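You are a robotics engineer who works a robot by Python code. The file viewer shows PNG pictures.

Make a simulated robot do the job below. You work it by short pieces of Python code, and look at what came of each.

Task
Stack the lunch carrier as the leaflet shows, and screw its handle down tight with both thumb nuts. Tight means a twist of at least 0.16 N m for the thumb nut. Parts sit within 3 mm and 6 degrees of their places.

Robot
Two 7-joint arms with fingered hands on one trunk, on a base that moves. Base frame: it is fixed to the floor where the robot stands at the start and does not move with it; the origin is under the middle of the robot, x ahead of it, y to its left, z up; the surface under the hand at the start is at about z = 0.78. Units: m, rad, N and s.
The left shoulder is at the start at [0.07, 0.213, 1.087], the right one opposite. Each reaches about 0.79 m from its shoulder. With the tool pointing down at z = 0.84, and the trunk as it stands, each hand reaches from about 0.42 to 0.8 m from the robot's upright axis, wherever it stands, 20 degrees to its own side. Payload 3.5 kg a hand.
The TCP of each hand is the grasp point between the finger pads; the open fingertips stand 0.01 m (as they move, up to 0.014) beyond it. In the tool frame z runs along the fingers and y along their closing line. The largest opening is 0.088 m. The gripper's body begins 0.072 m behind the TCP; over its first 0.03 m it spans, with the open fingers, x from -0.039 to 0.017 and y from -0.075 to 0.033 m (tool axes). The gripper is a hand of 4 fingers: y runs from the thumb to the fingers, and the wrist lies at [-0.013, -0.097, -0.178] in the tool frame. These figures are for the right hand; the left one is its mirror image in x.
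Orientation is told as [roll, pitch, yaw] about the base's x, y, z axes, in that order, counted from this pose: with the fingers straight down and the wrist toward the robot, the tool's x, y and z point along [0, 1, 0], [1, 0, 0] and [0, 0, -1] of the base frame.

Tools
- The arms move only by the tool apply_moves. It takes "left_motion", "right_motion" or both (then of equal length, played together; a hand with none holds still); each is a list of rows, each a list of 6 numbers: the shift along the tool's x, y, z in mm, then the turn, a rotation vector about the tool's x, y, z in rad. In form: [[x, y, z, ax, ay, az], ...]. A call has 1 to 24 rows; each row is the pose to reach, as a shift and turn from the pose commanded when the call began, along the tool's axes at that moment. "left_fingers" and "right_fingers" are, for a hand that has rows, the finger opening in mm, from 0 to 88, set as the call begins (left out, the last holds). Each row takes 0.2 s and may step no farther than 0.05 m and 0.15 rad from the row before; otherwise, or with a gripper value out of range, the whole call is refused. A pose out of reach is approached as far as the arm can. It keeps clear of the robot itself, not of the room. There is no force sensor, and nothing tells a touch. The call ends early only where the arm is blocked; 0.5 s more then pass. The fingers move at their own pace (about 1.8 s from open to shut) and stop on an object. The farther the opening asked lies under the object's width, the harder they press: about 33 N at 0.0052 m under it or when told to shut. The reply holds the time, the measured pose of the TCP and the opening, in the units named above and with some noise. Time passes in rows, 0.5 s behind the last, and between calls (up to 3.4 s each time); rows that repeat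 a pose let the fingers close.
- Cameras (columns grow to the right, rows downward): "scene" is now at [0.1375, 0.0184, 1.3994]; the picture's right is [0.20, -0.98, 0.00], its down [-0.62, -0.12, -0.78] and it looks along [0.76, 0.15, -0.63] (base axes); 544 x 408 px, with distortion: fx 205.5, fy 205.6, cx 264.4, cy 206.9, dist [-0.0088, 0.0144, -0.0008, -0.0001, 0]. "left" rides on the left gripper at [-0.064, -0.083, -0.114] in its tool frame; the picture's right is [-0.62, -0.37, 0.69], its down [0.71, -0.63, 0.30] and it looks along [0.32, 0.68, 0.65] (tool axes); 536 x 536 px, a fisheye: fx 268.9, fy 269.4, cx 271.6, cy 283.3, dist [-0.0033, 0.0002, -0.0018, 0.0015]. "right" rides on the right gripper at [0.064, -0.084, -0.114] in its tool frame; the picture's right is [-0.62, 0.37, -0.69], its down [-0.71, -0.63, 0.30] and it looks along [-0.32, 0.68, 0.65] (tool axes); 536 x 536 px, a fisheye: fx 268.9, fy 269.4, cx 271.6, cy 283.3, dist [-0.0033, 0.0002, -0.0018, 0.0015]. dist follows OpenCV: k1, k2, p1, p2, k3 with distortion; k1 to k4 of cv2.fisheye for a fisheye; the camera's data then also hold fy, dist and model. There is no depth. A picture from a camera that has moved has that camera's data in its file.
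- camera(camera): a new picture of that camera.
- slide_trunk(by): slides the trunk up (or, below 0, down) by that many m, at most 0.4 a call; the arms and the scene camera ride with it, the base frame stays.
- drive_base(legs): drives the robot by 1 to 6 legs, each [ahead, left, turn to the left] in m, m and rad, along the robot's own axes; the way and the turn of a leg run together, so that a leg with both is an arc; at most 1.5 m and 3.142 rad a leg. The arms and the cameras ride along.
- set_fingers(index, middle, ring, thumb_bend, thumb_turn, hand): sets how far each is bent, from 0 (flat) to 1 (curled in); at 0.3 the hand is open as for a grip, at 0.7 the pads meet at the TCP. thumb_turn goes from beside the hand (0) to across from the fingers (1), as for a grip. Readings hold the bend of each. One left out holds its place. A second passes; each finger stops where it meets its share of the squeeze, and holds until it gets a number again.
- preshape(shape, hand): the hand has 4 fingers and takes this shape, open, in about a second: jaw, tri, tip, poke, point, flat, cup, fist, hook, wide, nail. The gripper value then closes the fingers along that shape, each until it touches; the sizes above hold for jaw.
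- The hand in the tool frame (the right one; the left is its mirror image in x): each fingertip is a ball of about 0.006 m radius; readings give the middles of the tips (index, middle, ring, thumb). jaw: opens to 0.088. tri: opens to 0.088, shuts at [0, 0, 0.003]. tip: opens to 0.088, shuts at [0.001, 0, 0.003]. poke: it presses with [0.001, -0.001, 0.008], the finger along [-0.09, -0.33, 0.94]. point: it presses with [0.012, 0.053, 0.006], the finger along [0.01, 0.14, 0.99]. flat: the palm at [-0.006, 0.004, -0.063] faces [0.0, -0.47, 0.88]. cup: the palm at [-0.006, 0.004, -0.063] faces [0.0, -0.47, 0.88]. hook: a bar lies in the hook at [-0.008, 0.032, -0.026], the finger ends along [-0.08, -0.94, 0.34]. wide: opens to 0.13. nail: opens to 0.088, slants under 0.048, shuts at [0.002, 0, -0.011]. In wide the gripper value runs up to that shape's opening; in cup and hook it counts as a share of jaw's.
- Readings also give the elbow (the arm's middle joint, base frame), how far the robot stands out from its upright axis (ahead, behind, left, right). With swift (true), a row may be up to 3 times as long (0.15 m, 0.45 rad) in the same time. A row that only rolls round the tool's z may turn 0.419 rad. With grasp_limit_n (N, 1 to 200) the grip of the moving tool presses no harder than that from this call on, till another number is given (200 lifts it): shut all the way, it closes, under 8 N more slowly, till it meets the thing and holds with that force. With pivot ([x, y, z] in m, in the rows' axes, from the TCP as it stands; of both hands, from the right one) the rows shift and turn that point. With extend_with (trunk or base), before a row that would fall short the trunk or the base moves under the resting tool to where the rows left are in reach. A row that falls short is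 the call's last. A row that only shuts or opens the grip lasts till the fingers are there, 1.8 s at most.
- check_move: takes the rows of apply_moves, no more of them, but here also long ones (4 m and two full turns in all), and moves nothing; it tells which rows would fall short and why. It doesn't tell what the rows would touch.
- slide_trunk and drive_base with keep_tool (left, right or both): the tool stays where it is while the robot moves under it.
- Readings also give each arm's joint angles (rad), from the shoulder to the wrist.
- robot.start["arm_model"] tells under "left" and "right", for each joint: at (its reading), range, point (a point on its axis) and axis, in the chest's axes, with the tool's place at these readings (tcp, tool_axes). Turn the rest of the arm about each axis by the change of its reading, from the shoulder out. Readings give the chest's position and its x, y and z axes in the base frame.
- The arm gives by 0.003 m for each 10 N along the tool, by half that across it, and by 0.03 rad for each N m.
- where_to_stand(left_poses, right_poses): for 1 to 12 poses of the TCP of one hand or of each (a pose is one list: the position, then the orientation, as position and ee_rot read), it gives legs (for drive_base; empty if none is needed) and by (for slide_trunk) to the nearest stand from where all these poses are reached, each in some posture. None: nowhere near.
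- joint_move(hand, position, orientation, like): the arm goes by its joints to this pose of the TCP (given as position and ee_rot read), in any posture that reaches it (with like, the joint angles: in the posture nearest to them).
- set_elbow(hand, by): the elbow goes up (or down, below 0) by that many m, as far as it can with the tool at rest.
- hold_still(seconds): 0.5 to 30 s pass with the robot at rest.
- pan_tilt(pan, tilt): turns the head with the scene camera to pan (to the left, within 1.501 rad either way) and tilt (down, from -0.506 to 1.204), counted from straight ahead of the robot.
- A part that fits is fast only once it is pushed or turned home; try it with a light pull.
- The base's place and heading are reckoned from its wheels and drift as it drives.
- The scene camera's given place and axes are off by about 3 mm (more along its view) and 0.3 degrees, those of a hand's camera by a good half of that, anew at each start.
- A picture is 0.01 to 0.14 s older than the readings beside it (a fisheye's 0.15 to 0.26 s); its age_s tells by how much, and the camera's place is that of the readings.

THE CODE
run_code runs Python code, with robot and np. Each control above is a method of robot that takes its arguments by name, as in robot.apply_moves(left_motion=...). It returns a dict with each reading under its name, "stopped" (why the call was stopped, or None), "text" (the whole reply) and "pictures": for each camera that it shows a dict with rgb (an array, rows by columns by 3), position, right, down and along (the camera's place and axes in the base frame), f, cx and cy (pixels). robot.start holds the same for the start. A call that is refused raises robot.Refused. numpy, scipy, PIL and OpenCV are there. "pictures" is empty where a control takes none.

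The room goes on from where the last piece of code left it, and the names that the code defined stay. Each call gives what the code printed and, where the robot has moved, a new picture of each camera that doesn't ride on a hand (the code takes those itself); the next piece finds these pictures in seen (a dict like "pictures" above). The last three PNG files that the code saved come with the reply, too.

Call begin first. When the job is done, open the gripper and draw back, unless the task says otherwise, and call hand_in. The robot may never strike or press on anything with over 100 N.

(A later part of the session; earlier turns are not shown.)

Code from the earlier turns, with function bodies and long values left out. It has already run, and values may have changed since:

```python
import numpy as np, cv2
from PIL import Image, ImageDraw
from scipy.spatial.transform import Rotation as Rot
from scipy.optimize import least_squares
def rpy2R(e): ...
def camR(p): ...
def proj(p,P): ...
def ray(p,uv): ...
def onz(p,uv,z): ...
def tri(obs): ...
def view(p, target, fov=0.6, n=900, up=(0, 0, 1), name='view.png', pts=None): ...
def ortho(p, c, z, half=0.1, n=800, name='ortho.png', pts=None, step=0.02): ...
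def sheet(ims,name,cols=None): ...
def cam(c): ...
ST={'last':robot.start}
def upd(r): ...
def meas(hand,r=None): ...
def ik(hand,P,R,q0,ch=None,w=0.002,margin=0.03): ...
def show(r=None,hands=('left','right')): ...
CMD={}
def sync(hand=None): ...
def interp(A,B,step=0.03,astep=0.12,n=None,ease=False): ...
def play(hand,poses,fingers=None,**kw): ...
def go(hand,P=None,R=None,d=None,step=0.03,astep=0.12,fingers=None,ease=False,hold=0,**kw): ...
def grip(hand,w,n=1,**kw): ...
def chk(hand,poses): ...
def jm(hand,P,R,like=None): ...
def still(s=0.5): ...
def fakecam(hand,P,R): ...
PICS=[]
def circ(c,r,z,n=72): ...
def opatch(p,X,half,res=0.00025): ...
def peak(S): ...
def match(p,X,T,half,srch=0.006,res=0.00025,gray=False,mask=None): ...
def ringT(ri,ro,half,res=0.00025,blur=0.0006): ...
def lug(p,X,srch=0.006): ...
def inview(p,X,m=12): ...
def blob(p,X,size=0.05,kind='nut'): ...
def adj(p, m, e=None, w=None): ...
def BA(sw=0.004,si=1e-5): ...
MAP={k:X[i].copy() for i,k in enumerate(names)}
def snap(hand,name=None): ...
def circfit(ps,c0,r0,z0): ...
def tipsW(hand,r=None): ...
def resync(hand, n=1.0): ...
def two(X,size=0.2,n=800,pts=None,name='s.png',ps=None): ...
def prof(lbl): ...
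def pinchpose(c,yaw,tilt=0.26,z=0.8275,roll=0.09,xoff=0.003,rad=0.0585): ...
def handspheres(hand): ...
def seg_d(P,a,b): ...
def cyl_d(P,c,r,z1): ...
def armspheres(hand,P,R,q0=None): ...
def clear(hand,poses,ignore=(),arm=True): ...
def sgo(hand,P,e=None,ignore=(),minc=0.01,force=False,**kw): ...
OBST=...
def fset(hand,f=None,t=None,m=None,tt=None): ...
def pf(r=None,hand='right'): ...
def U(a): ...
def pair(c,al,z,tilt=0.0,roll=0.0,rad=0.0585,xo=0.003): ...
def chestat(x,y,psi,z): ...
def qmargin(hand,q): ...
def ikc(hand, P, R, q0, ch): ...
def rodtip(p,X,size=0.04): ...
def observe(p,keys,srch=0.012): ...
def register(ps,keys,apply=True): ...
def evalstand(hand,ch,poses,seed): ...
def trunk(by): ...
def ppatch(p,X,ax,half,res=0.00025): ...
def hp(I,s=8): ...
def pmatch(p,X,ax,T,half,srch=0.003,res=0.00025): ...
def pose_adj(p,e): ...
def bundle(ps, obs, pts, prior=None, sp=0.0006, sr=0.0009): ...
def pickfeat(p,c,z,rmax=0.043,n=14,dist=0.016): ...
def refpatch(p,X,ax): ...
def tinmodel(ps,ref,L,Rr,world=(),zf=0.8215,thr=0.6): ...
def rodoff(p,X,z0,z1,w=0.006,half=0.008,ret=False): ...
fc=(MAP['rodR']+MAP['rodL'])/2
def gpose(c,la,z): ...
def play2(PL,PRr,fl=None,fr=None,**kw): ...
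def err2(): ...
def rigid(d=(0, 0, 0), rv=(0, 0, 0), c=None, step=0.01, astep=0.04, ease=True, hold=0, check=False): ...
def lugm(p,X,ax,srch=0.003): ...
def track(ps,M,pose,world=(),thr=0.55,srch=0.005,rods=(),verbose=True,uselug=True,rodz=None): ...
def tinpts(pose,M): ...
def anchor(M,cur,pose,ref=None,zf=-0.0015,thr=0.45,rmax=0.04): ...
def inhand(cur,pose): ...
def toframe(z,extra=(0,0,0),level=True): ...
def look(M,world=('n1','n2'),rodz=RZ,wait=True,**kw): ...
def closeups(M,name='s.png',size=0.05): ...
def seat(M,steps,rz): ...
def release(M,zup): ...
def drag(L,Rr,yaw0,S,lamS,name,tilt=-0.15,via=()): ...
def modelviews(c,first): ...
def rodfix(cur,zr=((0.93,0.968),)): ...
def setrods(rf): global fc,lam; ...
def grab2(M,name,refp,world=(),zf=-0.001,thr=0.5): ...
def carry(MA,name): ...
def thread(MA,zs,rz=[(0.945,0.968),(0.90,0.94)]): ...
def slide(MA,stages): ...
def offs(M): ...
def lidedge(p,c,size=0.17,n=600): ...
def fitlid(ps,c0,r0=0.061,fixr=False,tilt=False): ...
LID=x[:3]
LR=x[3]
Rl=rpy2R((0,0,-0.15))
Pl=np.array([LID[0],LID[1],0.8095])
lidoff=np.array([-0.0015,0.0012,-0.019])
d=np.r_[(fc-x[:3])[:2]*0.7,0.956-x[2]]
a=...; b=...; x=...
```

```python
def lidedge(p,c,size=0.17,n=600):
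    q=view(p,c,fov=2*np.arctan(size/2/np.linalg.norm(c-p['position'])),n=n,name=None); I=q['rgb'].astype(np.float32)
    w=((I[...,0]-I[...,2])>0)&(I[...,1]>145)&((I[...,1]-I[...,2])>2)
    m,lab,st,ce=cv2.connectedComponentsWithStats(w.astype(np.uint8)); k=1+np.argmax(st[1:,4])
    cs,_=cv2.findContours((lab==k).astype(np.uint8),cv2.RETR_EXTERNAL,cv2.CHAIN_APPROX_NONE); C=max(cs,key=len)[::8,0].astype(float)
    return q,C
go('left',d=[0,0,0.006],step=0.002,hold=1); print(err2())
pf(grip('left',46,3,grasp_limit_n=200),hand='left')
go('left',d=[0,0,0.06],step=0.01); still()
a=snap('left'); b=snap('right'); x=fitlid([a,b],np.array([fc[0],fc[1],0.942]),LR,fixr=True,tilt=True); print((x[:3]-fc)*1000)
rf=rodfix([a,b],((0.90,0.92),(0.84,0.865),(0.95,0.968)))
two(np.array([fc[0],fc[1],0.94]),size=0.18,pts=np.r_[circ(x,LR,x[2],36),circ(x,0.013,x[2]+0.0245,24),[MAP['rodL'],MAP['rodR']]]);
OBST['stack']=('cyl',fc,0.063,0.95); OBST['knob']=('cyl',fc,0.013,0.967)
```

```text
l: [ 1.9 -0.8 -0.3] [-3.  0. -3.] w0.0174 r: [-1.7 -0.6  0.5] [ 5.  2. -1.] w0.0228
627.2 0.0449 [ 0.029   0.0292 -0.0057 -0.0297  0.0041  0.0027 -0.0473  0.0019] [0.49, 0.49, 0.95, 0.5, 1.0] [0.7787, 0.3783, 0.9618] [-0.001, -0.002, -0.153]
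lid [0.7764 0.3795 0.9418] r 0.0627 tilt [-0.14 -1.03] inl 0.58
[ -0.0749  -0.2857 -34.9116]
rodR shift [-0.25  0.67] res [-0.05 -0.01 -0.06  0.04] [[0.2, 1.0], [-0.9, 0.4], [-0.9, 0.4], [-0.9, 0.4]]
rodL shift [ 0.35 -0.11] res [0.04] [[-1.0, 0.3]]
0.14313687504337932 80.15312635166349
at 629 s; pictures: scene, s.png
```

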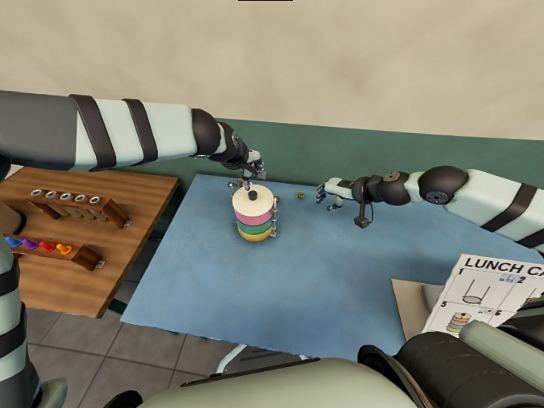

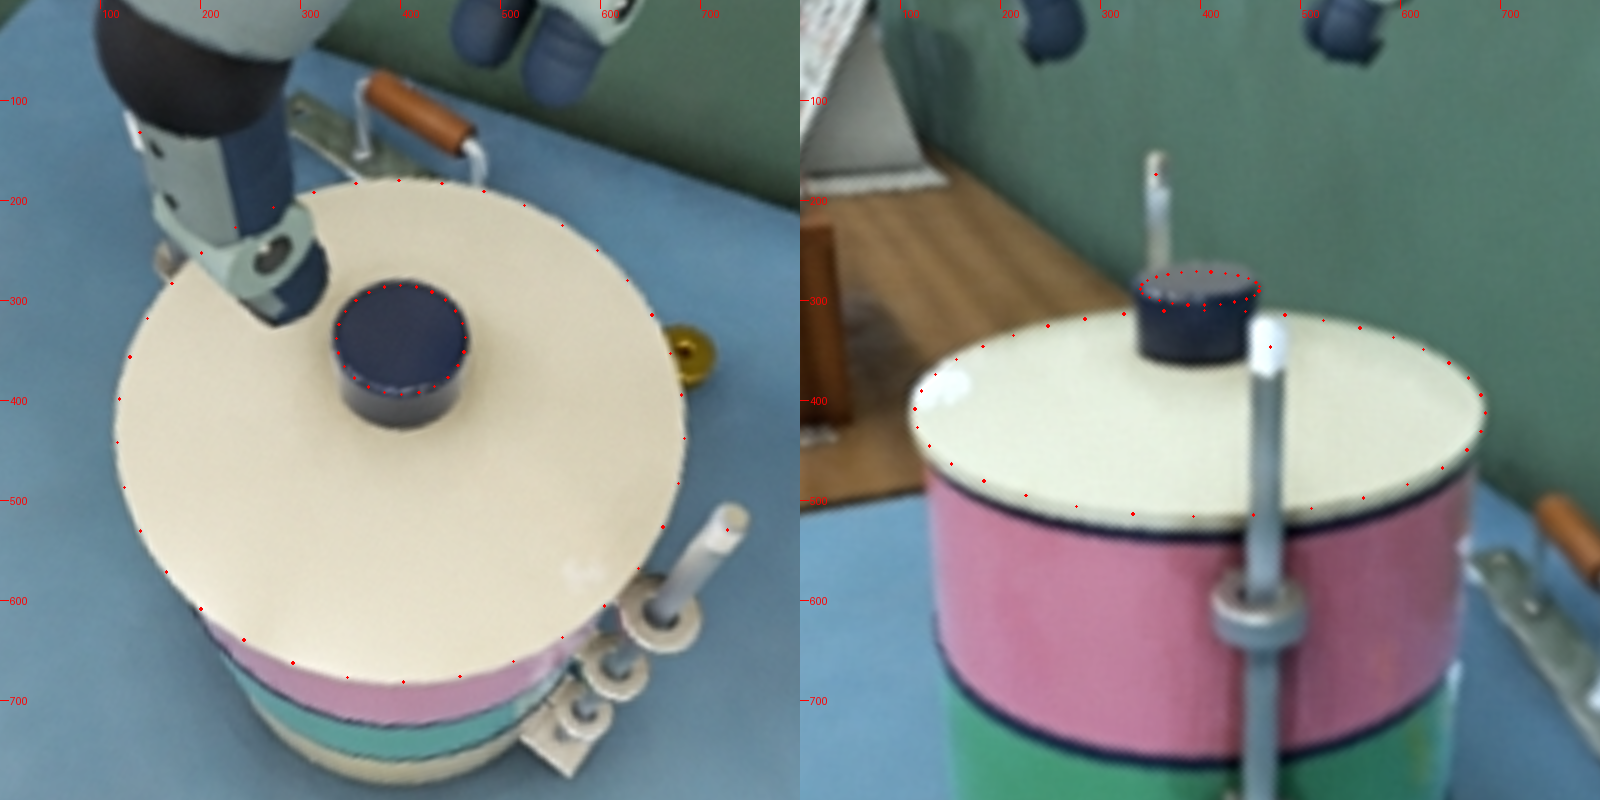

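```python
def cont(hand,ch,poses,q):
    out=[]
    for P,R in poses:
        q,ep,ea=ik(hand,P,R,q,ch,w=0.003,margin=0.02); out.append((ep<0.0015 and ea<0.01,qmargin(hand,q)))
    return out,q
def yawrange(hand,ch,P,y0=-0.17):
    sd=np.array([2.2,0.3,0.7,1.7,0.9,0.0,0.0]) if hand=='right' else np.array([2.2,0.2,-0.5,1.7,-0.7,0.0,0.0])
    q0,e=ikc(hand,P,rpy2R((0,0,y0)),sd,ch); res=[]
    for s in (-1,1):
        q=q0; last=0
        for k in range(1,12):
            q,ep,ea=ik(hand,P,rpy2R((0,0,y0+s*k*0.15)),q,ch,w=0.002,margin=0.05)
            if ep>0.001 or ea>0.006: break
            last=s*k*0.15
        res.append(round(last,2))
    return res,round(e,3),round(qmargin(hand,q0),2)
for st in [(0.31,0.28,0.0,1.125),(0.31,0.28,0.0,1.22),(0.33,0.27,0.1,1.18),(0.27,0.30,-0.1,1.18),(0.25,0.30,0.0,1.18)]:
    ch=chestat(*st)
    print(st,'R',yawrange('right',ch,np.r_[MAP['rodR'][:2],0.98]),'L',yawrange('left',ch,np.r_[MAP['rodL'][:2],0.98]))
    for hand,P in [('left',(0.945,0.49,0.835)),('left',(0.92,0.33,0.795)),('right',(0.92,0.33,0.795)),('right',(0.96,0.237,0.795))]:
        sh=ch[0]+ch[1]@np.array([0.067,0.213*(1 if hand=='left' else -1),0]); d=np.array(P)-sh; dh=np.linalg.norm(d[:2]); print('   ',hand,P,round(np.hypot(dh-0.097,d[2]+0.178),3),end='')
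    print()
```

```text
(0.31, 0.28, 0.0, 1.125) R ([-0.45, 1.65], np.float64(0.0), np.float64(0.26)) L ([-1.65, 1.65], np.float64(0.0), np.float64(0.21))
    left (0.945, 0.49, 0.835) 0.484    left (0.92, 0.33, 0.795) 0.494    right (0.92, 0.33, 0.795) 0.529    right (0.96, 0.237, 0.795) 0.532
(0.31, 0.28, 0.0, 1.22) R ([-0.45, 1.65], np.float64(0.0), np.float64(0.19)) L ([-1.65, 1.65], np.float64(0.0), np.float64(0.33))
    left (0.945, 0.49, 0.835) 0.514    left (0.92, 0.33, 0.795) 0.531    right (0.92, 0.33, 0.795) 0.563    right (0.96, 0.237, 0.795) 0.567
(0.33, 0.27, 0.1, 1.18) R ([-0.6, 1.65], np.float64(0.0), np.float64(0.24)) L ([-1.65, 1.65], np.float64(0.0), np.float64(0.32))
    left (0.945, 0.49, 0.835) 0.501    left (0.92, 0.33, 0.795) 0.514    right (0.92, 0.33, 0.795) 0.514    right (0.96, 0.237, 0.795) 0.515
(0.27, 0.3, -0.1, 1.18) R ([-0.3, 1.65], np.float64(0.0), np.float64(0.21)) L ([-1.65, 1.65], np.float64(0.0), np.float64(0.39))
    left (0.945, 0.49, 0.835) 0.518    left (0.92, 0.33, 0.795) 0.534    right (0.92, 0.33, 0.795) 0.594    right (0.96, 0.237, 0.795) 0.603
(0.25, 0.3, 0.0, 1.18) R ([-0.6, 1.65], np.float64(0.0), np.float64(0.29)) L ([-1.65, 1.65], np.float64(0.0), np.float64(0.48))
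    left (0.945, 0.49, 0.835) 0.557    left (0.92, 0.33, 0.795) 0.572    right (0.92, 0.33, 0.795) 0.591    right (0.96, 0.237, 0.795) 0.6
at 629 s; pictures: none, as the robot has not moved
```

```python
sgo('left',(0.70,0.56,1.09),(0,0,0.1)); sgo('right',(0.76,0.22,1.09),(0,0,0.8))
trunk(0.035)
x_,y_,th=ST['last']['robot x, y, heading']; d=Rot.from_euler('z',-th).apply([0.30-x_,0.26-y_,0])
r=upd(robot.drive_base(legs=[[float(d[0]),float(d[1]),0.0],[0,0,float(0.12-th)]])); still(); sync(); show()
upd(robot.pan_tilt(pan=0.1,tilt=0.85))
a=snap('left'); b=snap('right'); sheet([Image.fromarray(a['rgb']),Image.fromarray(b['rgb'])],'s.png')
register([a,b],['n1','n2','rodR','rodL'],apply=False);
```

```text
left off [ 1.   1.4 -0.3]
right off [-0.2 -2.6  0. ]
left p [0.8102 0.4842 1.1249] rpy [ 0.001  0.004 -0.151] w 0.0449 q [ 2.709  0.469  0.621  1.836  0.63  -0.321 -0.492] elb [0.4654 0.6121 1.3931]
right p [0.7822 0.1375 1.1263] rpy [ 0.001 -0.003  0.555] w 0.0228 q [ 2.56   0.892  1.121  2.07   1.093 -0.241 -0.733] elb [ 0.5474 -0.1345  1.3226]
t 640.1 base [0.3028, 0.2578, 0.13] chest [0.3062, 0.2598, 1.1572]
shift [0.5223 1.5638 7.9526] [('l', 'n2', [-0.3, 0.4]), ('l', 'rodL', [0.2, 0.8]), ('r', 'n1', [0.1, 0.8]), ('r', 'n2', [0.3, 0.3]), ('r', 'rodL', [0.6, 0.2])]
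at 641 s; pictures: scene, s.png
```

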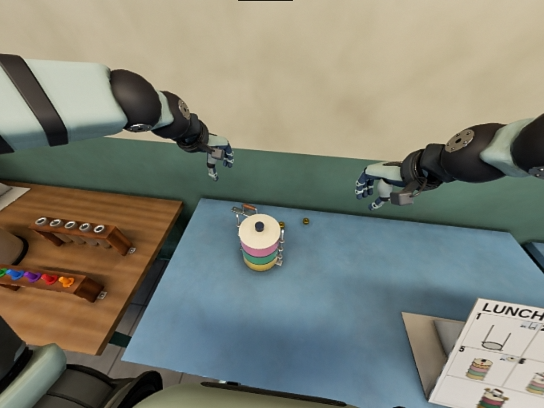

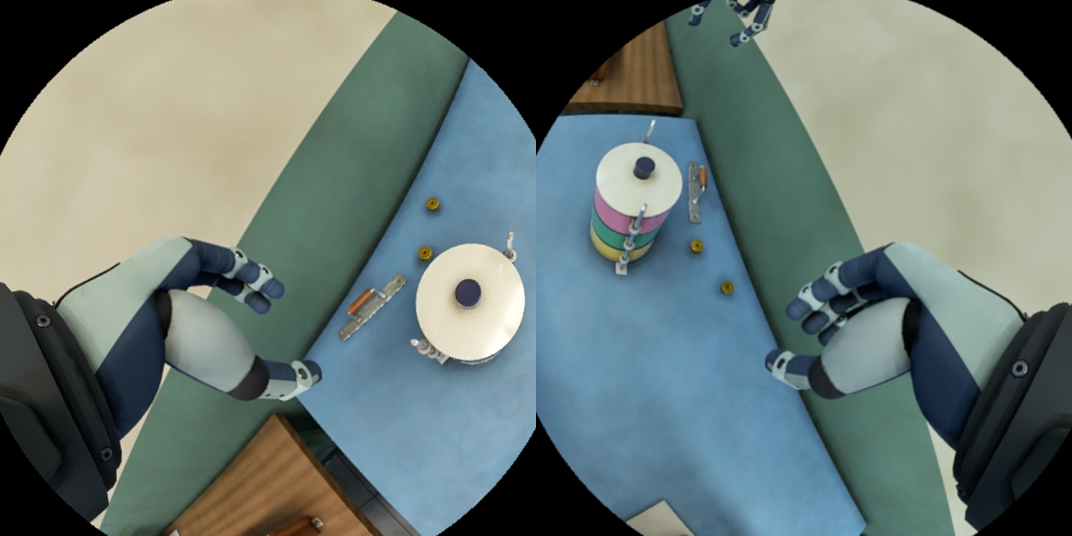

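```python
register([a,b],['n1','n2','rodR','rodL']); fc=(MAP['rodR']+MAP['rodL'])/2; lam=np.arctan2(*(MAP['rodL']-MAP['rodR'])[[1,0]])
HV=[a]
for hand,P,e in [('left',(0.90,0.56,1.02),(0,0.25,-0.1)),('left',(0.92,0.60,0.95),(0,0.2,-0.5)),('right',(0.90,0.26,0.96),(0,0,1.0))]:
    sgo(hand,P,e,minc=0.025); still(); HV.append(snap(hand))
hc=np.array([0.945,0.48,0.80])
qs=[view(p,hc,fov=0.22/np.linalg.norm(hc-p['position']),n=750,name=None) for p in HV]
sheet([q['im'] for q in qs],'s.png',2); show()
```

```text
shift [0.5223 1.5638 7.9526] [('l', 'n2', [-0.3, 0.4]), ('l', 'rodL', [0.2, 0.8]), ('r', 'n1', [0.1, 0.8]), ('r', 'n2', [0.3, 0.3]), ('r', 'rodL', [0.6, 0.2])]
left p [0.9215 0.5991 0.9524] rpy [ 0.001  0.199 -0.496] w 0.0449 q [ 2.012  0.347  0.387  0.96   0.227 -0.747 -1.031] elb [0.5992 0.6048 1.2531]
right p [0.9005 0.2611 0.959 ] rpy [-0.002 -0.002  0.998] w 0.0228 q [ 1.967  0.464  1.007  1.464  0.56  -0.25  -1.26 ] elb [ 0.6719 -0.0201  1.2496]
t 651.2 base [0.3027, 0.2578, 0.13] chest [0.3068, 0.2615, 1.1568]
at 651 s; pictures: scene, s.png
```

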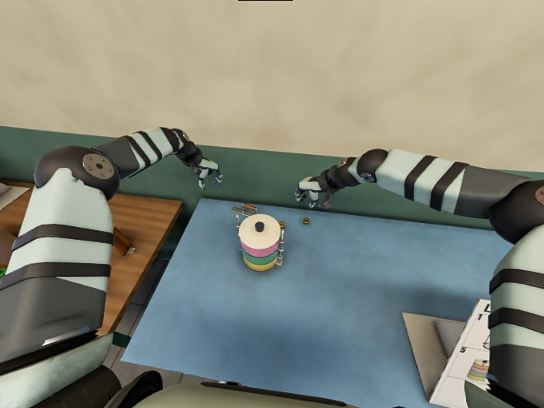

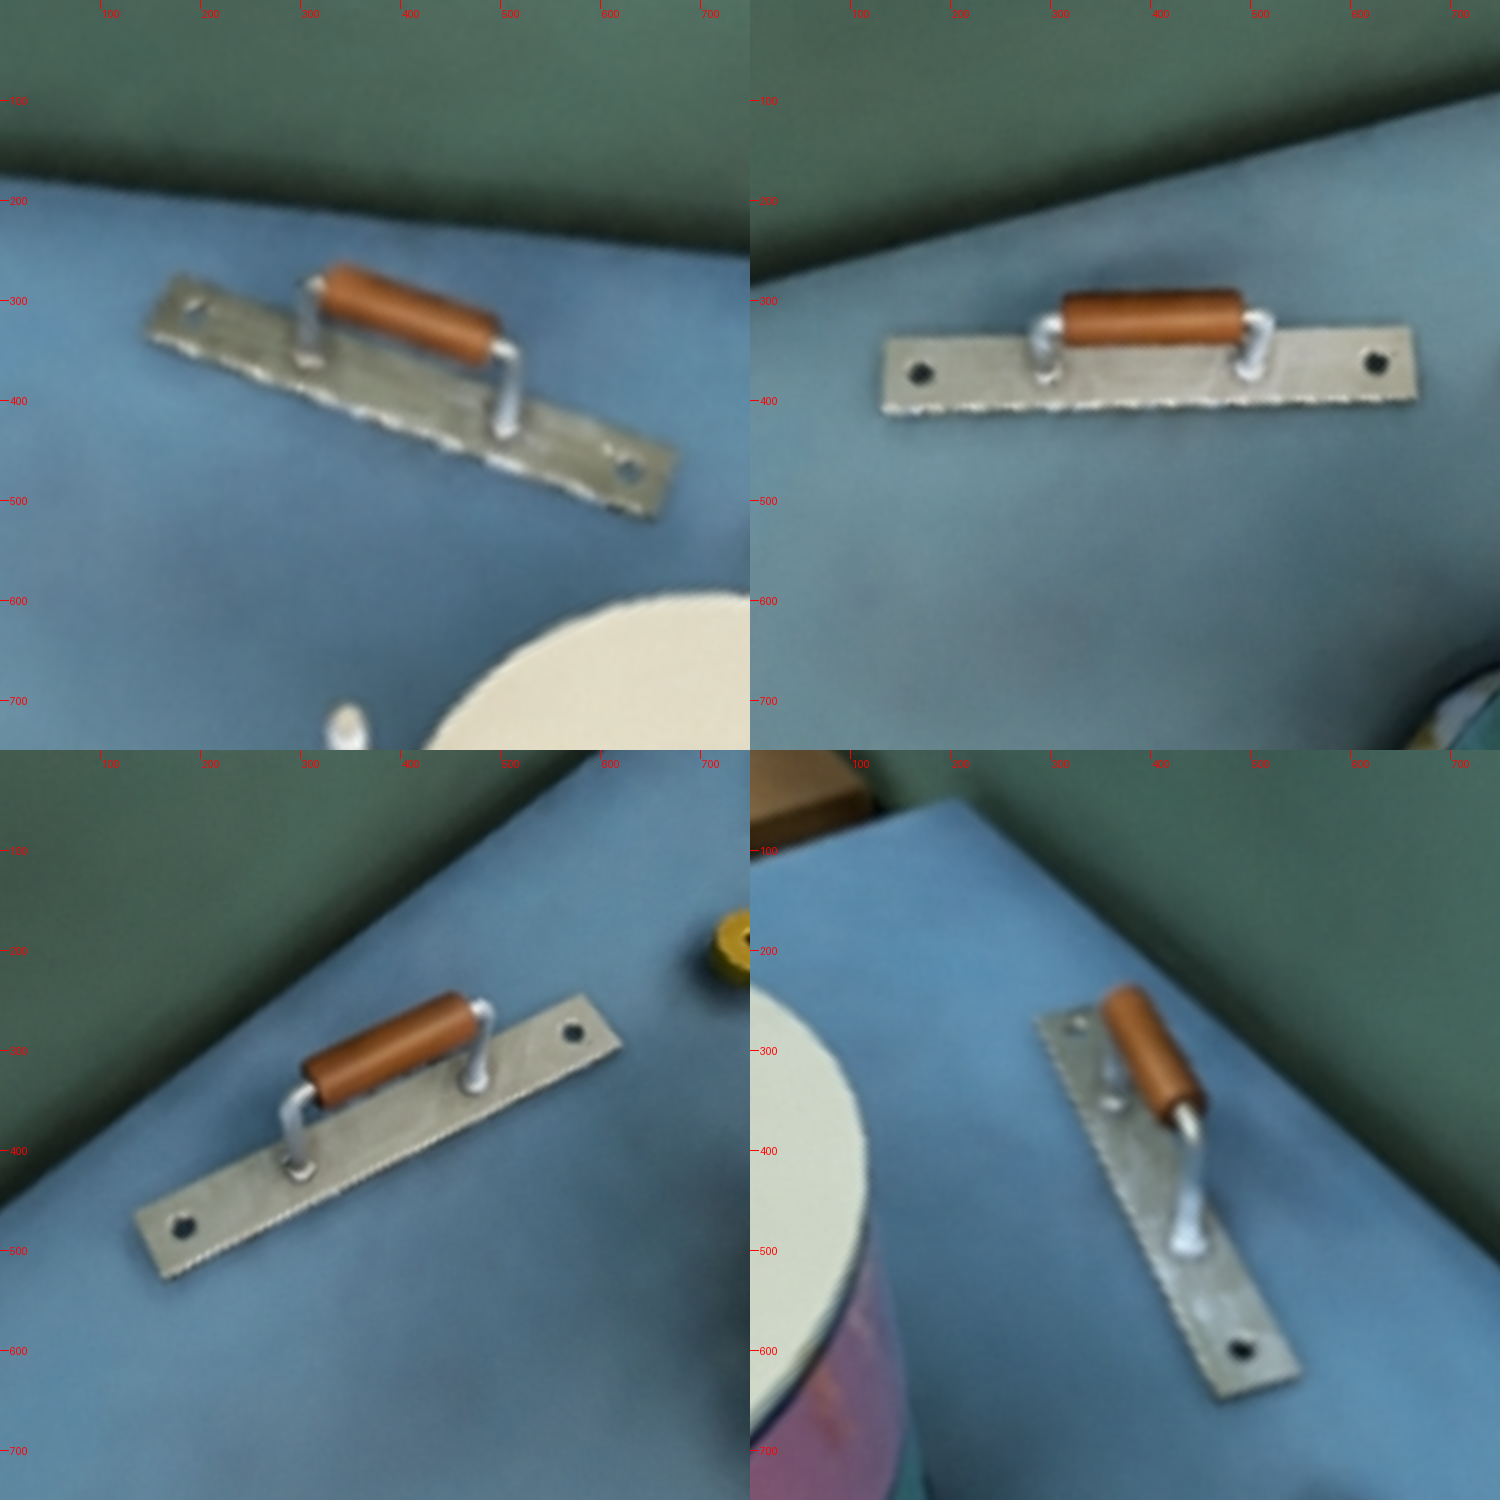

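```python
def T_(l): X,e=tri([(qs[i],np.array(uv)-[750*(i%2),750*(i//2)]) for i,uv in l]); return X,e
HL,e=T_([(0,(195,312)),(1,(921,373)),(2,(183,1228)),(3,(1079,1024))]); print('holeL',HL,e)
HR,e=T_([(0,(628,469)),(1,(1376,363)),(2,(573,1033)),(3,(1241,1350))]); print('holeR',HR,e,np.linalg.norm(HL-HR))
WC,e=T_([(0,(411,314)),(1,(1153,318)),(2,(391,1050)),(3,(1152,1054))]); print('wood',WC,e)
print('postR',T_([(0,(507,428)),(1,(1250,369)),(2,(475,1080)),(3,(1188,1243))]))
print('postL',T_([(0,(310,356)),(1,(1047,373)),(2,(300,1166))]))
print('cornerR',T_([(0,(513,350)),(1,(1265,318)),(2,(487,1008)),(3,(1191,1125))]))
print('wood dia',55*0.22/750*np.linalg.norm(WC-HV[1]['position'])/np.linalg.norm(hc-HV[1]['position']),'bar w',np.linalg.norm(onz(qs[1],(660,328),HL[2])-onz(qs[1],(666,400),HL[2])),'len',np.linalg.norm(onz(qs[1],(134,375),HL[2])-onz(qs[1],(664,363),HL[2])))
print('table back edge',onz(qs[1],(0,285),0.782),onz(qs[1],(750,92),0.782))
# wall: the border between green and beige
def border(p):
    I=p['rgb'].astype(float); g=(I[...,1]-I[...,0]>12)&(I[...,1]-I[...,2]>3); be=(I[...,0]>140)&(I[...,0]-I[...,2]>8)&(I[...,0]-I[...,2]<60)
    k=np.ones((3,3),np.uint8); m=(cv2.dilate(cv2.erode(g.astype(np.uint8),k),k,iterations=3)>0)&(cv2.dilate(cv2.erode(be.astype(np.uint8),k,iterations=3),k,iterations=5)>0)
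    v,u=np.nonzero(m); return np.c_[u,v][::20].astype(float)
Bs=[(p['position'],ray(p,border(p))) for p in [HV[0],HV[1],HV[2],HV[3],b]]
def f(x):
    n=np.array([np.cos(x[0]),np.sin(x[0]),0]); return np.concatenate([(o[2]+d[:,2]*((x[1]-o@n)/(d@n))-x[2])*np.abs(d@n) for o,d in Bs if len(d)])
s=least_squares(f,[0.087,1.07,0.97],loss='cauchy',f_scale=0.002); print('wall',s.x,np.median(abs(f(s.x))))
hc=(HL+HR)/2; lamh=np.arctan2(*(HL-HR)[[1,0]]); print(hc,np.degrees(lamh),np.degrees(lam))
```

```text
holeL [0.9617 0.5421 0.7875] [[-3.5, 0.2], [-1.0, 1.9], [-0.1, -6.7], [-1.1, 2.6]]
holeR [0.9363 0.4011 0.7857] [[-0.4, 0.8], [-0.5, 3.2], [-1.2, -3.0], [0.8, 0.3]] 0.14329208658333514
wood [0.949  0.4712 0.8323] [[-2.6, 0.5], [0.0, 3.3], [-0.9, -4.7], [0.8, 1.4]]
postR (array([0.9427, 0.4396, 0.7867]), [[-2.8, -1.9], [2.2, 0.7], [-0.6, -1.2], [-0.8, 1.9]])
postL (array([0.9549, 0.5028, 0.7855]), [[-0.6, 0.4], [0.8, 0.2], [-0.7, -0.5]])
cornerR (array([0.9427, 0.4409, 0.8326]), [[-1.8, 2.1], [-0.5, 3.0], [-2.1, -6.2], [-0.5, 1.6]])
wood dia 0.014868210939510554 bar w 0.02374279361219238 len 0.16636681694392427
table back edge [1.0051 0.5923 0.782 ] [1.024  0.3325 0.782 ]
wall [0.0752 1.0551 1.0512] 0.0012164680012404173
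[0.949  0.4716 0.7866] 79.75265067390792 80.89761814296563
at 651 s; pictures: none, as the robot has not moved
```

```python
OBST['wall']=('plane',(-np.cos(0.0752),-np.sin(0.0752),0),-1.055)
OBST['handle']=('seg',np.r_[(hc+0.03*U(lamh))[:2],0.832],np.r_[(hc-0.03*U(lamh))[:2],0.832],0.008)
r=upd(robot.preshape(shape='jaw',hand='left')); r=grip('left',36,3); print(r['left_fingertips'])
for pit in (0.0,0.1,0.2,0.3):
    R=rpy2R((-0.09,pit,lamh-np.pi/2)); P=np.r_[(hc-0.004*U(lamh))[:2],0.834]
    print(pit,clear('left',[(P+[0,0,dz],R) for dz in (0.2,0.15,0.1,0.05,0)],ignore=['handle']))
```

```text
[[-0.0054, 0.0238, 0.0029], [0.009, 0.0244, 0.0027], [0.0222, 0.0249, 0.0005], [-0.0005, -0.0239, 0.0024]]
0.0 {'stack': 0.001, 'wall': 0.022, 'rodL': 0.038, 'table': 0.041}
0.1 {'stack': 0.014, 'wall': 0.019, 'table': 0.038, 'rodL': 0.051}
0.2 {'wall': 0.017, 'stack': 0.027, 'table': 0.036, 'rodL': 0.064}
0.3 {'wall': 0.015, 'table': 0.033, 'stack': 0.041, 'rodL': 0.061}
at 654 s; pictures: scene
```

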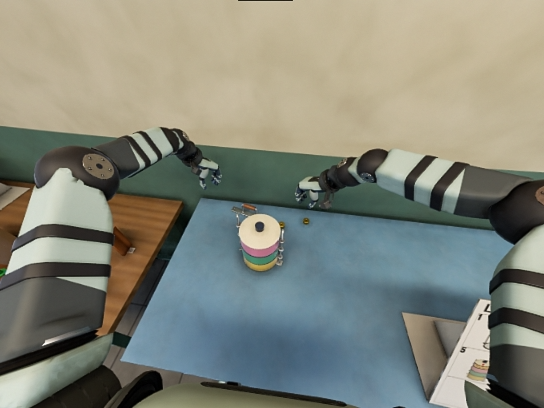

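```python
Rh=rpy2R((-0.09,0.17,lamh-np.pi/2)); Ph=np.r_[(hc-0.004*U(lamh))[:2],0.834]
sgo('left',Ph+[-0.005,0,0.15],Rh,minc=0.012); sgo('left',Ph+[0,0,0.03],Rh,minc=0.012,ignore=['handle']); still(); print(err2()); show(hands=['left'])
a=snap('left'); b=snap('right'); T=tipsW('left'); print(T-WC)
two(WC+[0,0,0.0],size=0.22,pts=np.r_[T,[HL,HR,WC]]);
```

```text
l: [ 0.2 -1.5  0.6] [ 3. -2. -4.] w0.0364 r: [1.5 1.8 1. ] [ 1. -3. -2.] w0.0228
left p [0.9485 0.4662 0.8646] rpy [-0.087  0.169 -0.182] w 0.0364 q [ 1.806  0.124  0.531  0.934  0.323 -0.435 -0.586] elb [0.6309 0.5391 1.2033]
t 659.0 base [0.3027, 0.2578, 0.13] chest [0.3069, 0.2609, 1.1568]
[[ 0.0212 -0.0147  0.0259]
 [ 0.0242 -0.0007  0.0248]
 [ 0.0272  0.0123  0.0257]
 [-0.025  -0.001   0.0357]]
at 659 s; pictures: scene, s.png
```

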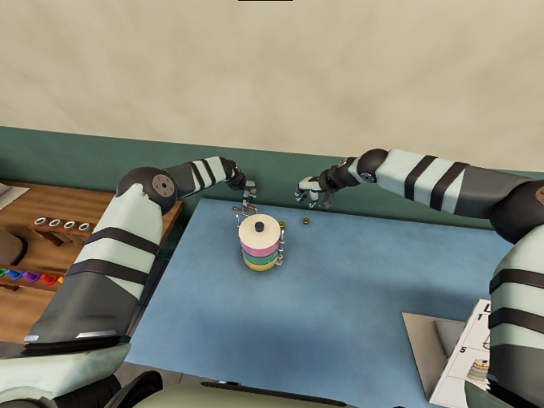

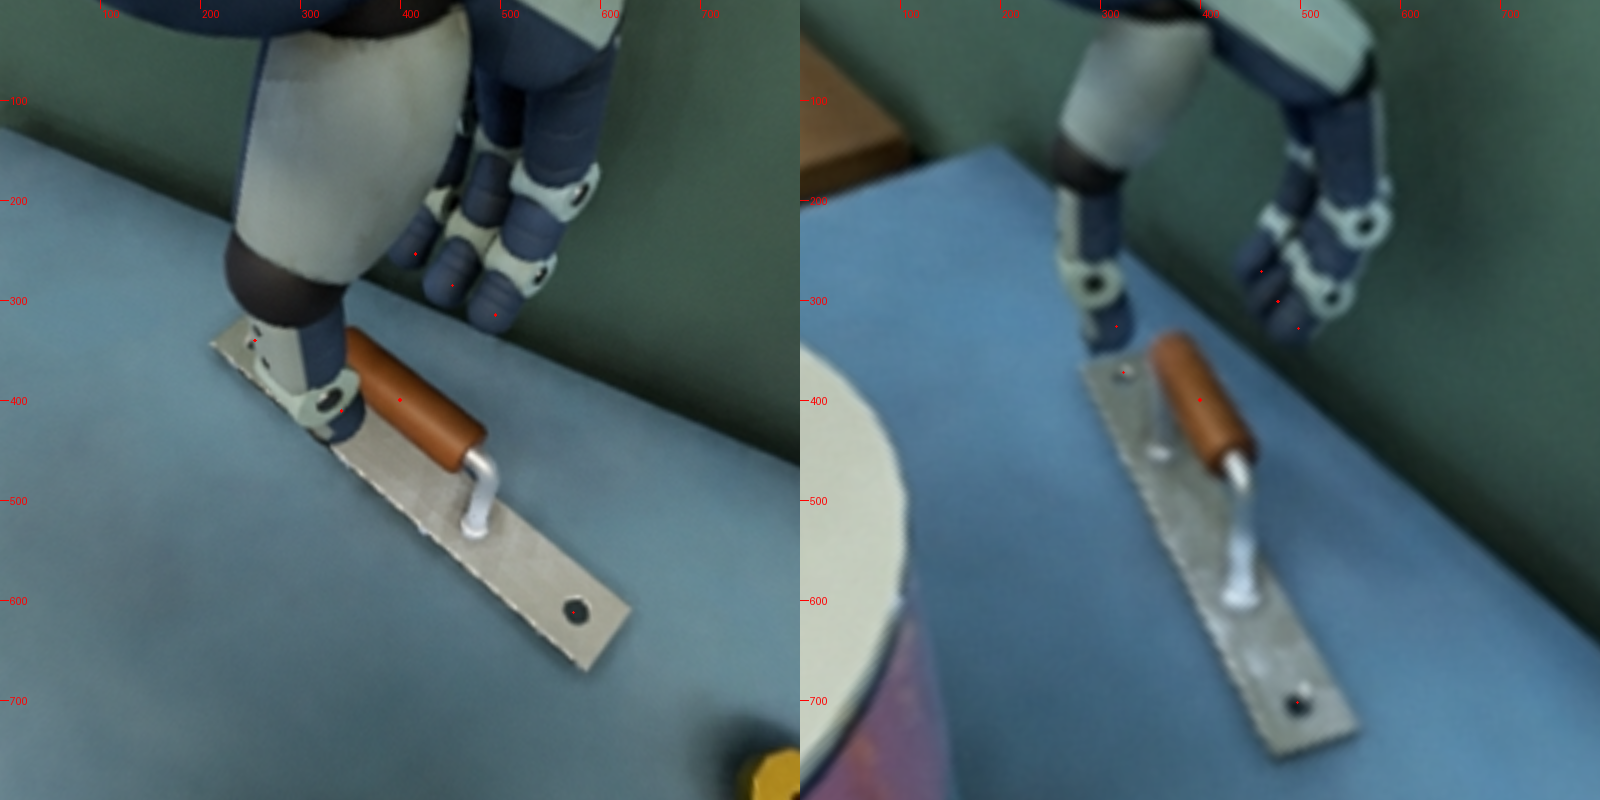

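```python
resync('left',0.5); go('left',Ph-[0,0,0.0005],Rh,step=0.006,hold=1); pf(hand='left')
pf(grip('left',0,4,grasp_limit_n=25),hand='left')
go('left',d=[-0.002,0,0.02],step=0.004); pf(still(),hand='left')
a=snap('left'); b=snap('right'); up=np.array([-0.002,0,0.02])
two(WC+up-[0,0,0.02],size=0.2,pts=[HL+up,HR+up,WC+up]);
```

```text
660.7 0.0364 [ 0.0238  0.0244  0.0249 -0.025   0.0029  0.0027  0.0005  0.0009] [0.54, 0.54, 0.53, 0.53, 1.0] [0.9489, 0.4684, 0.8341] [-0.091, 0.171, -0.178]
662.9 0.0091 [ 0.0115  0.0088  0.0058 -0.0111  0.003   0.0033 -0.0013  0.0022] [0.66, 0.68, 0.7, 0.64, 1.0] [0.9489, 0.4683, 0.8339] [-0.091, 0.171, -0.178]
665.1 0.0088 [ 0.0115  0.0088  0.0073 -0.0117  0.003   0.0033 -0.0003  0.0014] [0.66, 0.68, 0.7, 0.64, 1.0] [0.9461, 0.4678, 0.8531] [-0.091, 0.171, -0.178]
at 665 s; pictures: scene, s.png
```

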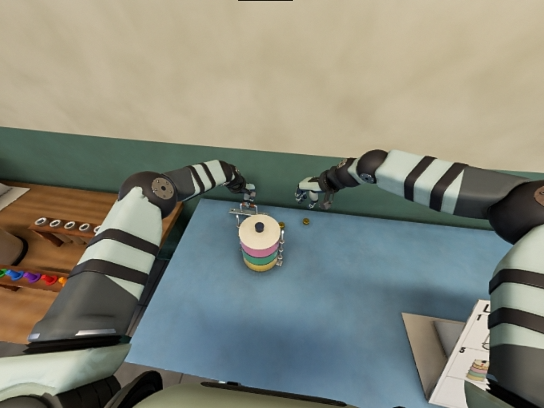

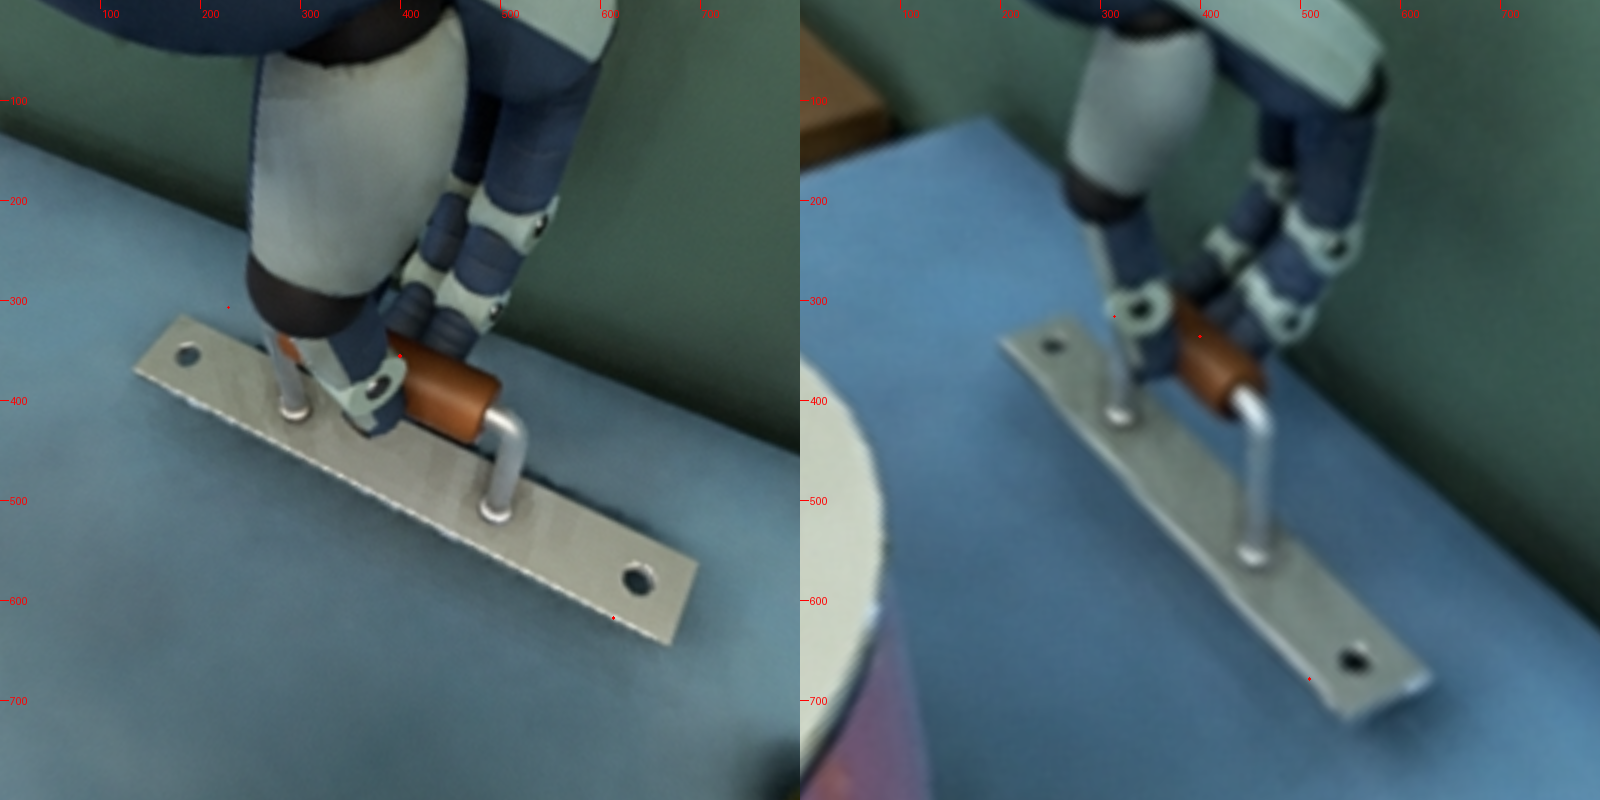

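```python
q=two(WC+up-[0,0,0.02],size=0.2,name=None)
def hpose(picks,c0,R0_):
    # picks: list of (virtual cam, model point, uv)
    def f(x):
        R=Rot.from_rotvec(x[3:]).as_matrix()@R0_; return np.concatenate([(proj(qq,c0+x[:3]+R@np.array(m))[0]-uv)*np.linalg.norm(c0-qq['position'])/qq['f']*1000 for qq,m,uv in picks]+[x[3:]*1.0])
    s=least_squares(f,np.zeros(6),x_scale=0.001); print('res mm',f(s.x)[:-3].round(1)); return c0+s.x[:3],Rot.from_rotvec(s.x[3:]).as_matrix()@R0_
mL=(0.072,0,-0.001); mR=(-0.072,0,-0.001); pL=(0.032,0,0.001); pR=(-0.032,0,0.001)
Rb=Rot.from_euler('z',lamh).as_matrix()
c,Rb=hpose([(q[0],mL,(188,354)),(q[0],mR,(638,579)),(q[0],pL,(294,412)),(q[0],pR,(495,513)),(q[1],mL,(253,346)),(q[1],mR,(554,661)),(q[1],pL,(321,415)),(q[1],pR,(454,555)),
  (q[0],(-0.026,0,0.046),(485,412)),(q[1],(-0.026,0,0.046),(443,396))],hc+up,Rb)
print(c,np.degrees(Rot.from_matrix(Rb).as_euler('xyz')))
def barpts(c,Rb):
    m=[(x_,y_,0) for x_ in np.linspace(-0.083,0.083,13) for y_ in (-0.012,0.012)]+[(s_*0.072+0.0038*np.cos(t),0.0038*np.sin(t),0) for s_ in (1,-1) for t in np.arange(8)*np.pi/4]+[(x_,0,0.046) for x_ in (-0.026,0,0.026)]
    return c+np.array(m)@Rb.T
two(c+[0,0,0.02],size=0.2,pts=barpts(c,Rb))
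# pose in the left camera
CA=camR(a); HIN=(CA@(c-a['position']),CA@Rb)
def hnow(p): C=camR(p); return p['position']+C.T@HIN[0],C.T@HIN[1]
```

```text
res mm [-0.   1.3 -0.6  0.8  0.2 -0.9 -0.3 -1.4 -0.   0.5 -0.3 -0.1  0.2 -0.1  0.  -0.8  1.   0.6 -0.1 -0.1]
[0.9426 0.4718 0.8056] [ 0.6857  1.6115 92.14  ]
at 665 s; pictures: s.png
```

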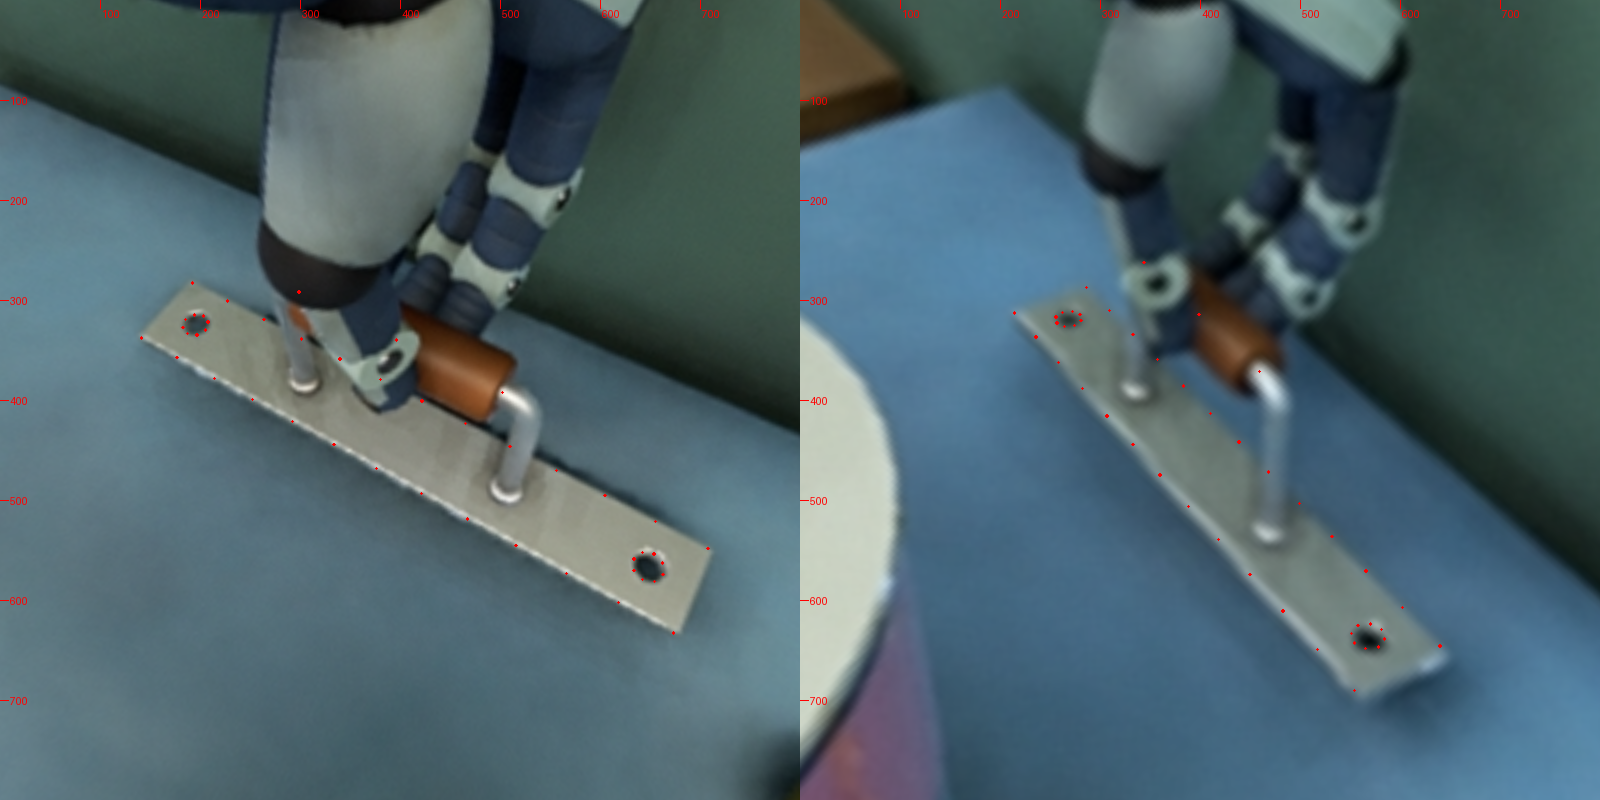

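```python
def mvobj(hand,c,Rb,ct,Rt_,gain=1.0,gainr=1.0,check=False,**kw):
    rv=Rot.from_matrix(Rt_@Rb.T).as_rotvec()*gainr; Q=Rot.from_rotvec(rv).as_matrix(); P,R=CMD[hand]; d=(np.array(ct)-c)*gain
    if check: sgo(hand,c+d+Q@(P-c),Q@R,**kw)
    else: go(hand,c+d+Q@(P-c),Q@R,**kw)
OBST.pop('handle'); Rfr=Rot.from_euler('z',lam).as_matrix()
sgo('right',(0.82,0.17,0.99),(0,-0.15,1.0),minc=0.02)
sgo('left',CMD['left'][0]+[-0.01,0,0.21],minc=0.012,step=0.02); a=snap('left'); c,Rb=hnow(a)
mvobj('left',c,Rb,np.r_[fc[:2],1.012],Rfr,check=True,step=0.02); still()
a=snap('left'); b=snap('right'); c,Rb=hnow(a); print(c-fc,np.degrees(Rot.from_matrix(Rb).as_euler('xyz')),np.degrees(lam))
rf=rodfix([a,b],((0.90,0.92),(0.84,0.865),(0.95,0.968)))
def rodpts(): return np.array([[*MAP[k][:2],z] for k in ('rodL','rodR') for z in (0.982,0.976,0.97,0.96,0.95)])
two(c-[0,0,0.0],size=0.22,pts=np.r_[barpts(c,Rb),rodpts()]); print(err2())
```

```text
[0.0008 0.0004 0.0334] [ 0.0219 -0.0179 80.9385] 80.89761814296563
rodR shift [-0.13  1.12] res [-0.11 -0.02 -0.22  0.18] [[0.5, 0.9], [-1.0, 0.3], [-1.0, 0.3], [-1.0, 0.3]]
rodL shift [1.09 1.08] res [-0.28  0.33] [[-0.8, 0.6], [-1.0, 0.2]]
0.1439488203124912 80.41680031636139
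l: [ 0.3  1.  -0.3] [-1.  0.  5.] w0.0001 r: [-0.9  0.  -0.5] [-4.  5. -1.] w0.0228
at 676 s; pictures: scene, s.png
```

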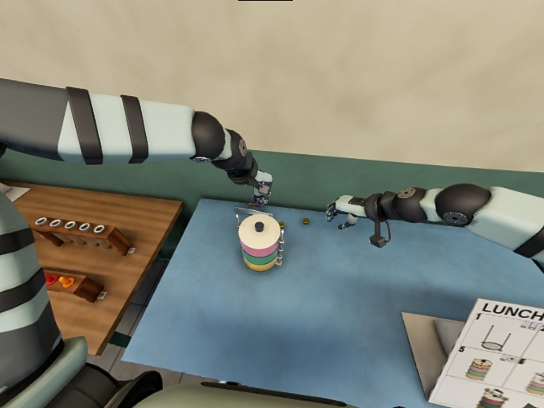

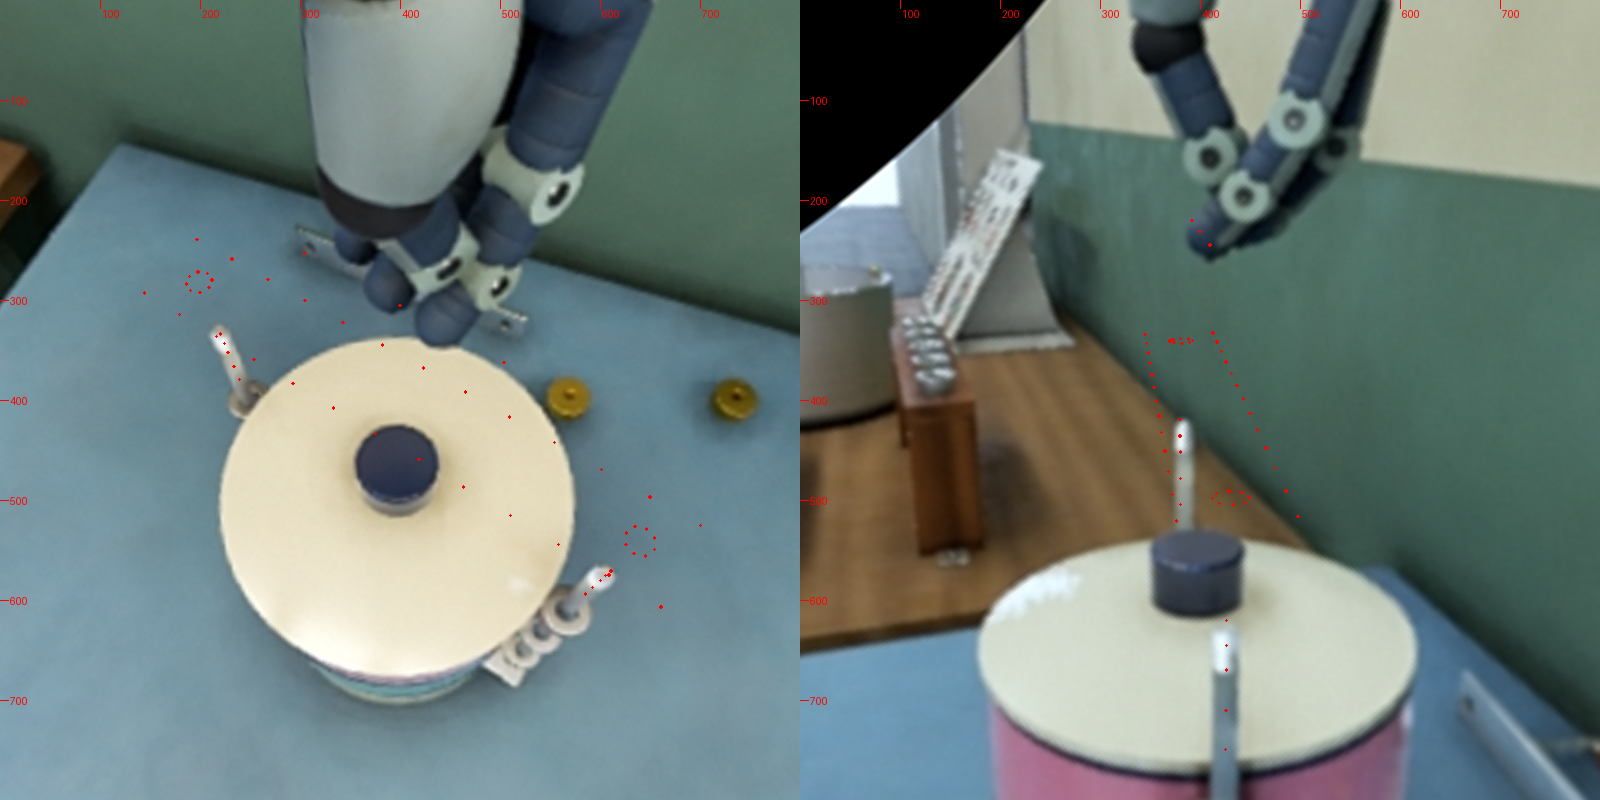

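```python
p_=PICS[-3]; print(p_['hand'],p_['tips']['left'],p_['tcp'][0])
i0=view(p_,hc,fov=0.9,n=750,name=None)['im']
grip('left',50,1,grasp_limit_n=200)
sgo('left',(0.86,0.54,1.06),(0,0.2,-0.1),minc=0.02); sgo('left',(0.92,0.58,0.98),(0,0.25,-0.3),minc=0.02); still(); a=snap('left')
sgo('right',(0.92,0.26,0.95),(0,0,1.1),minc=0.02); still(); b=snap('right')
qs=[view(p,hc,fov=0.26/np.linalg.norm(hc-p['position']),n=750,name=None) for p in (a,b)]
sheet([i0]+[q['im'] for q in qs]+[ortho(a,hc,0.79,half=0.12,n=750,name=None)],'s.png',2)
```

```text
left [[-0.0035  0.0002  0.0008]
 [ 0.01    0.0005  0.0023]
 [ 0.0234  0.0027  0.0005]
 [ 0.0024  0.0088 -0.0031]] [0.9369 0.4679 1.0639]
at 686 s; pictures: scene, s.png
```

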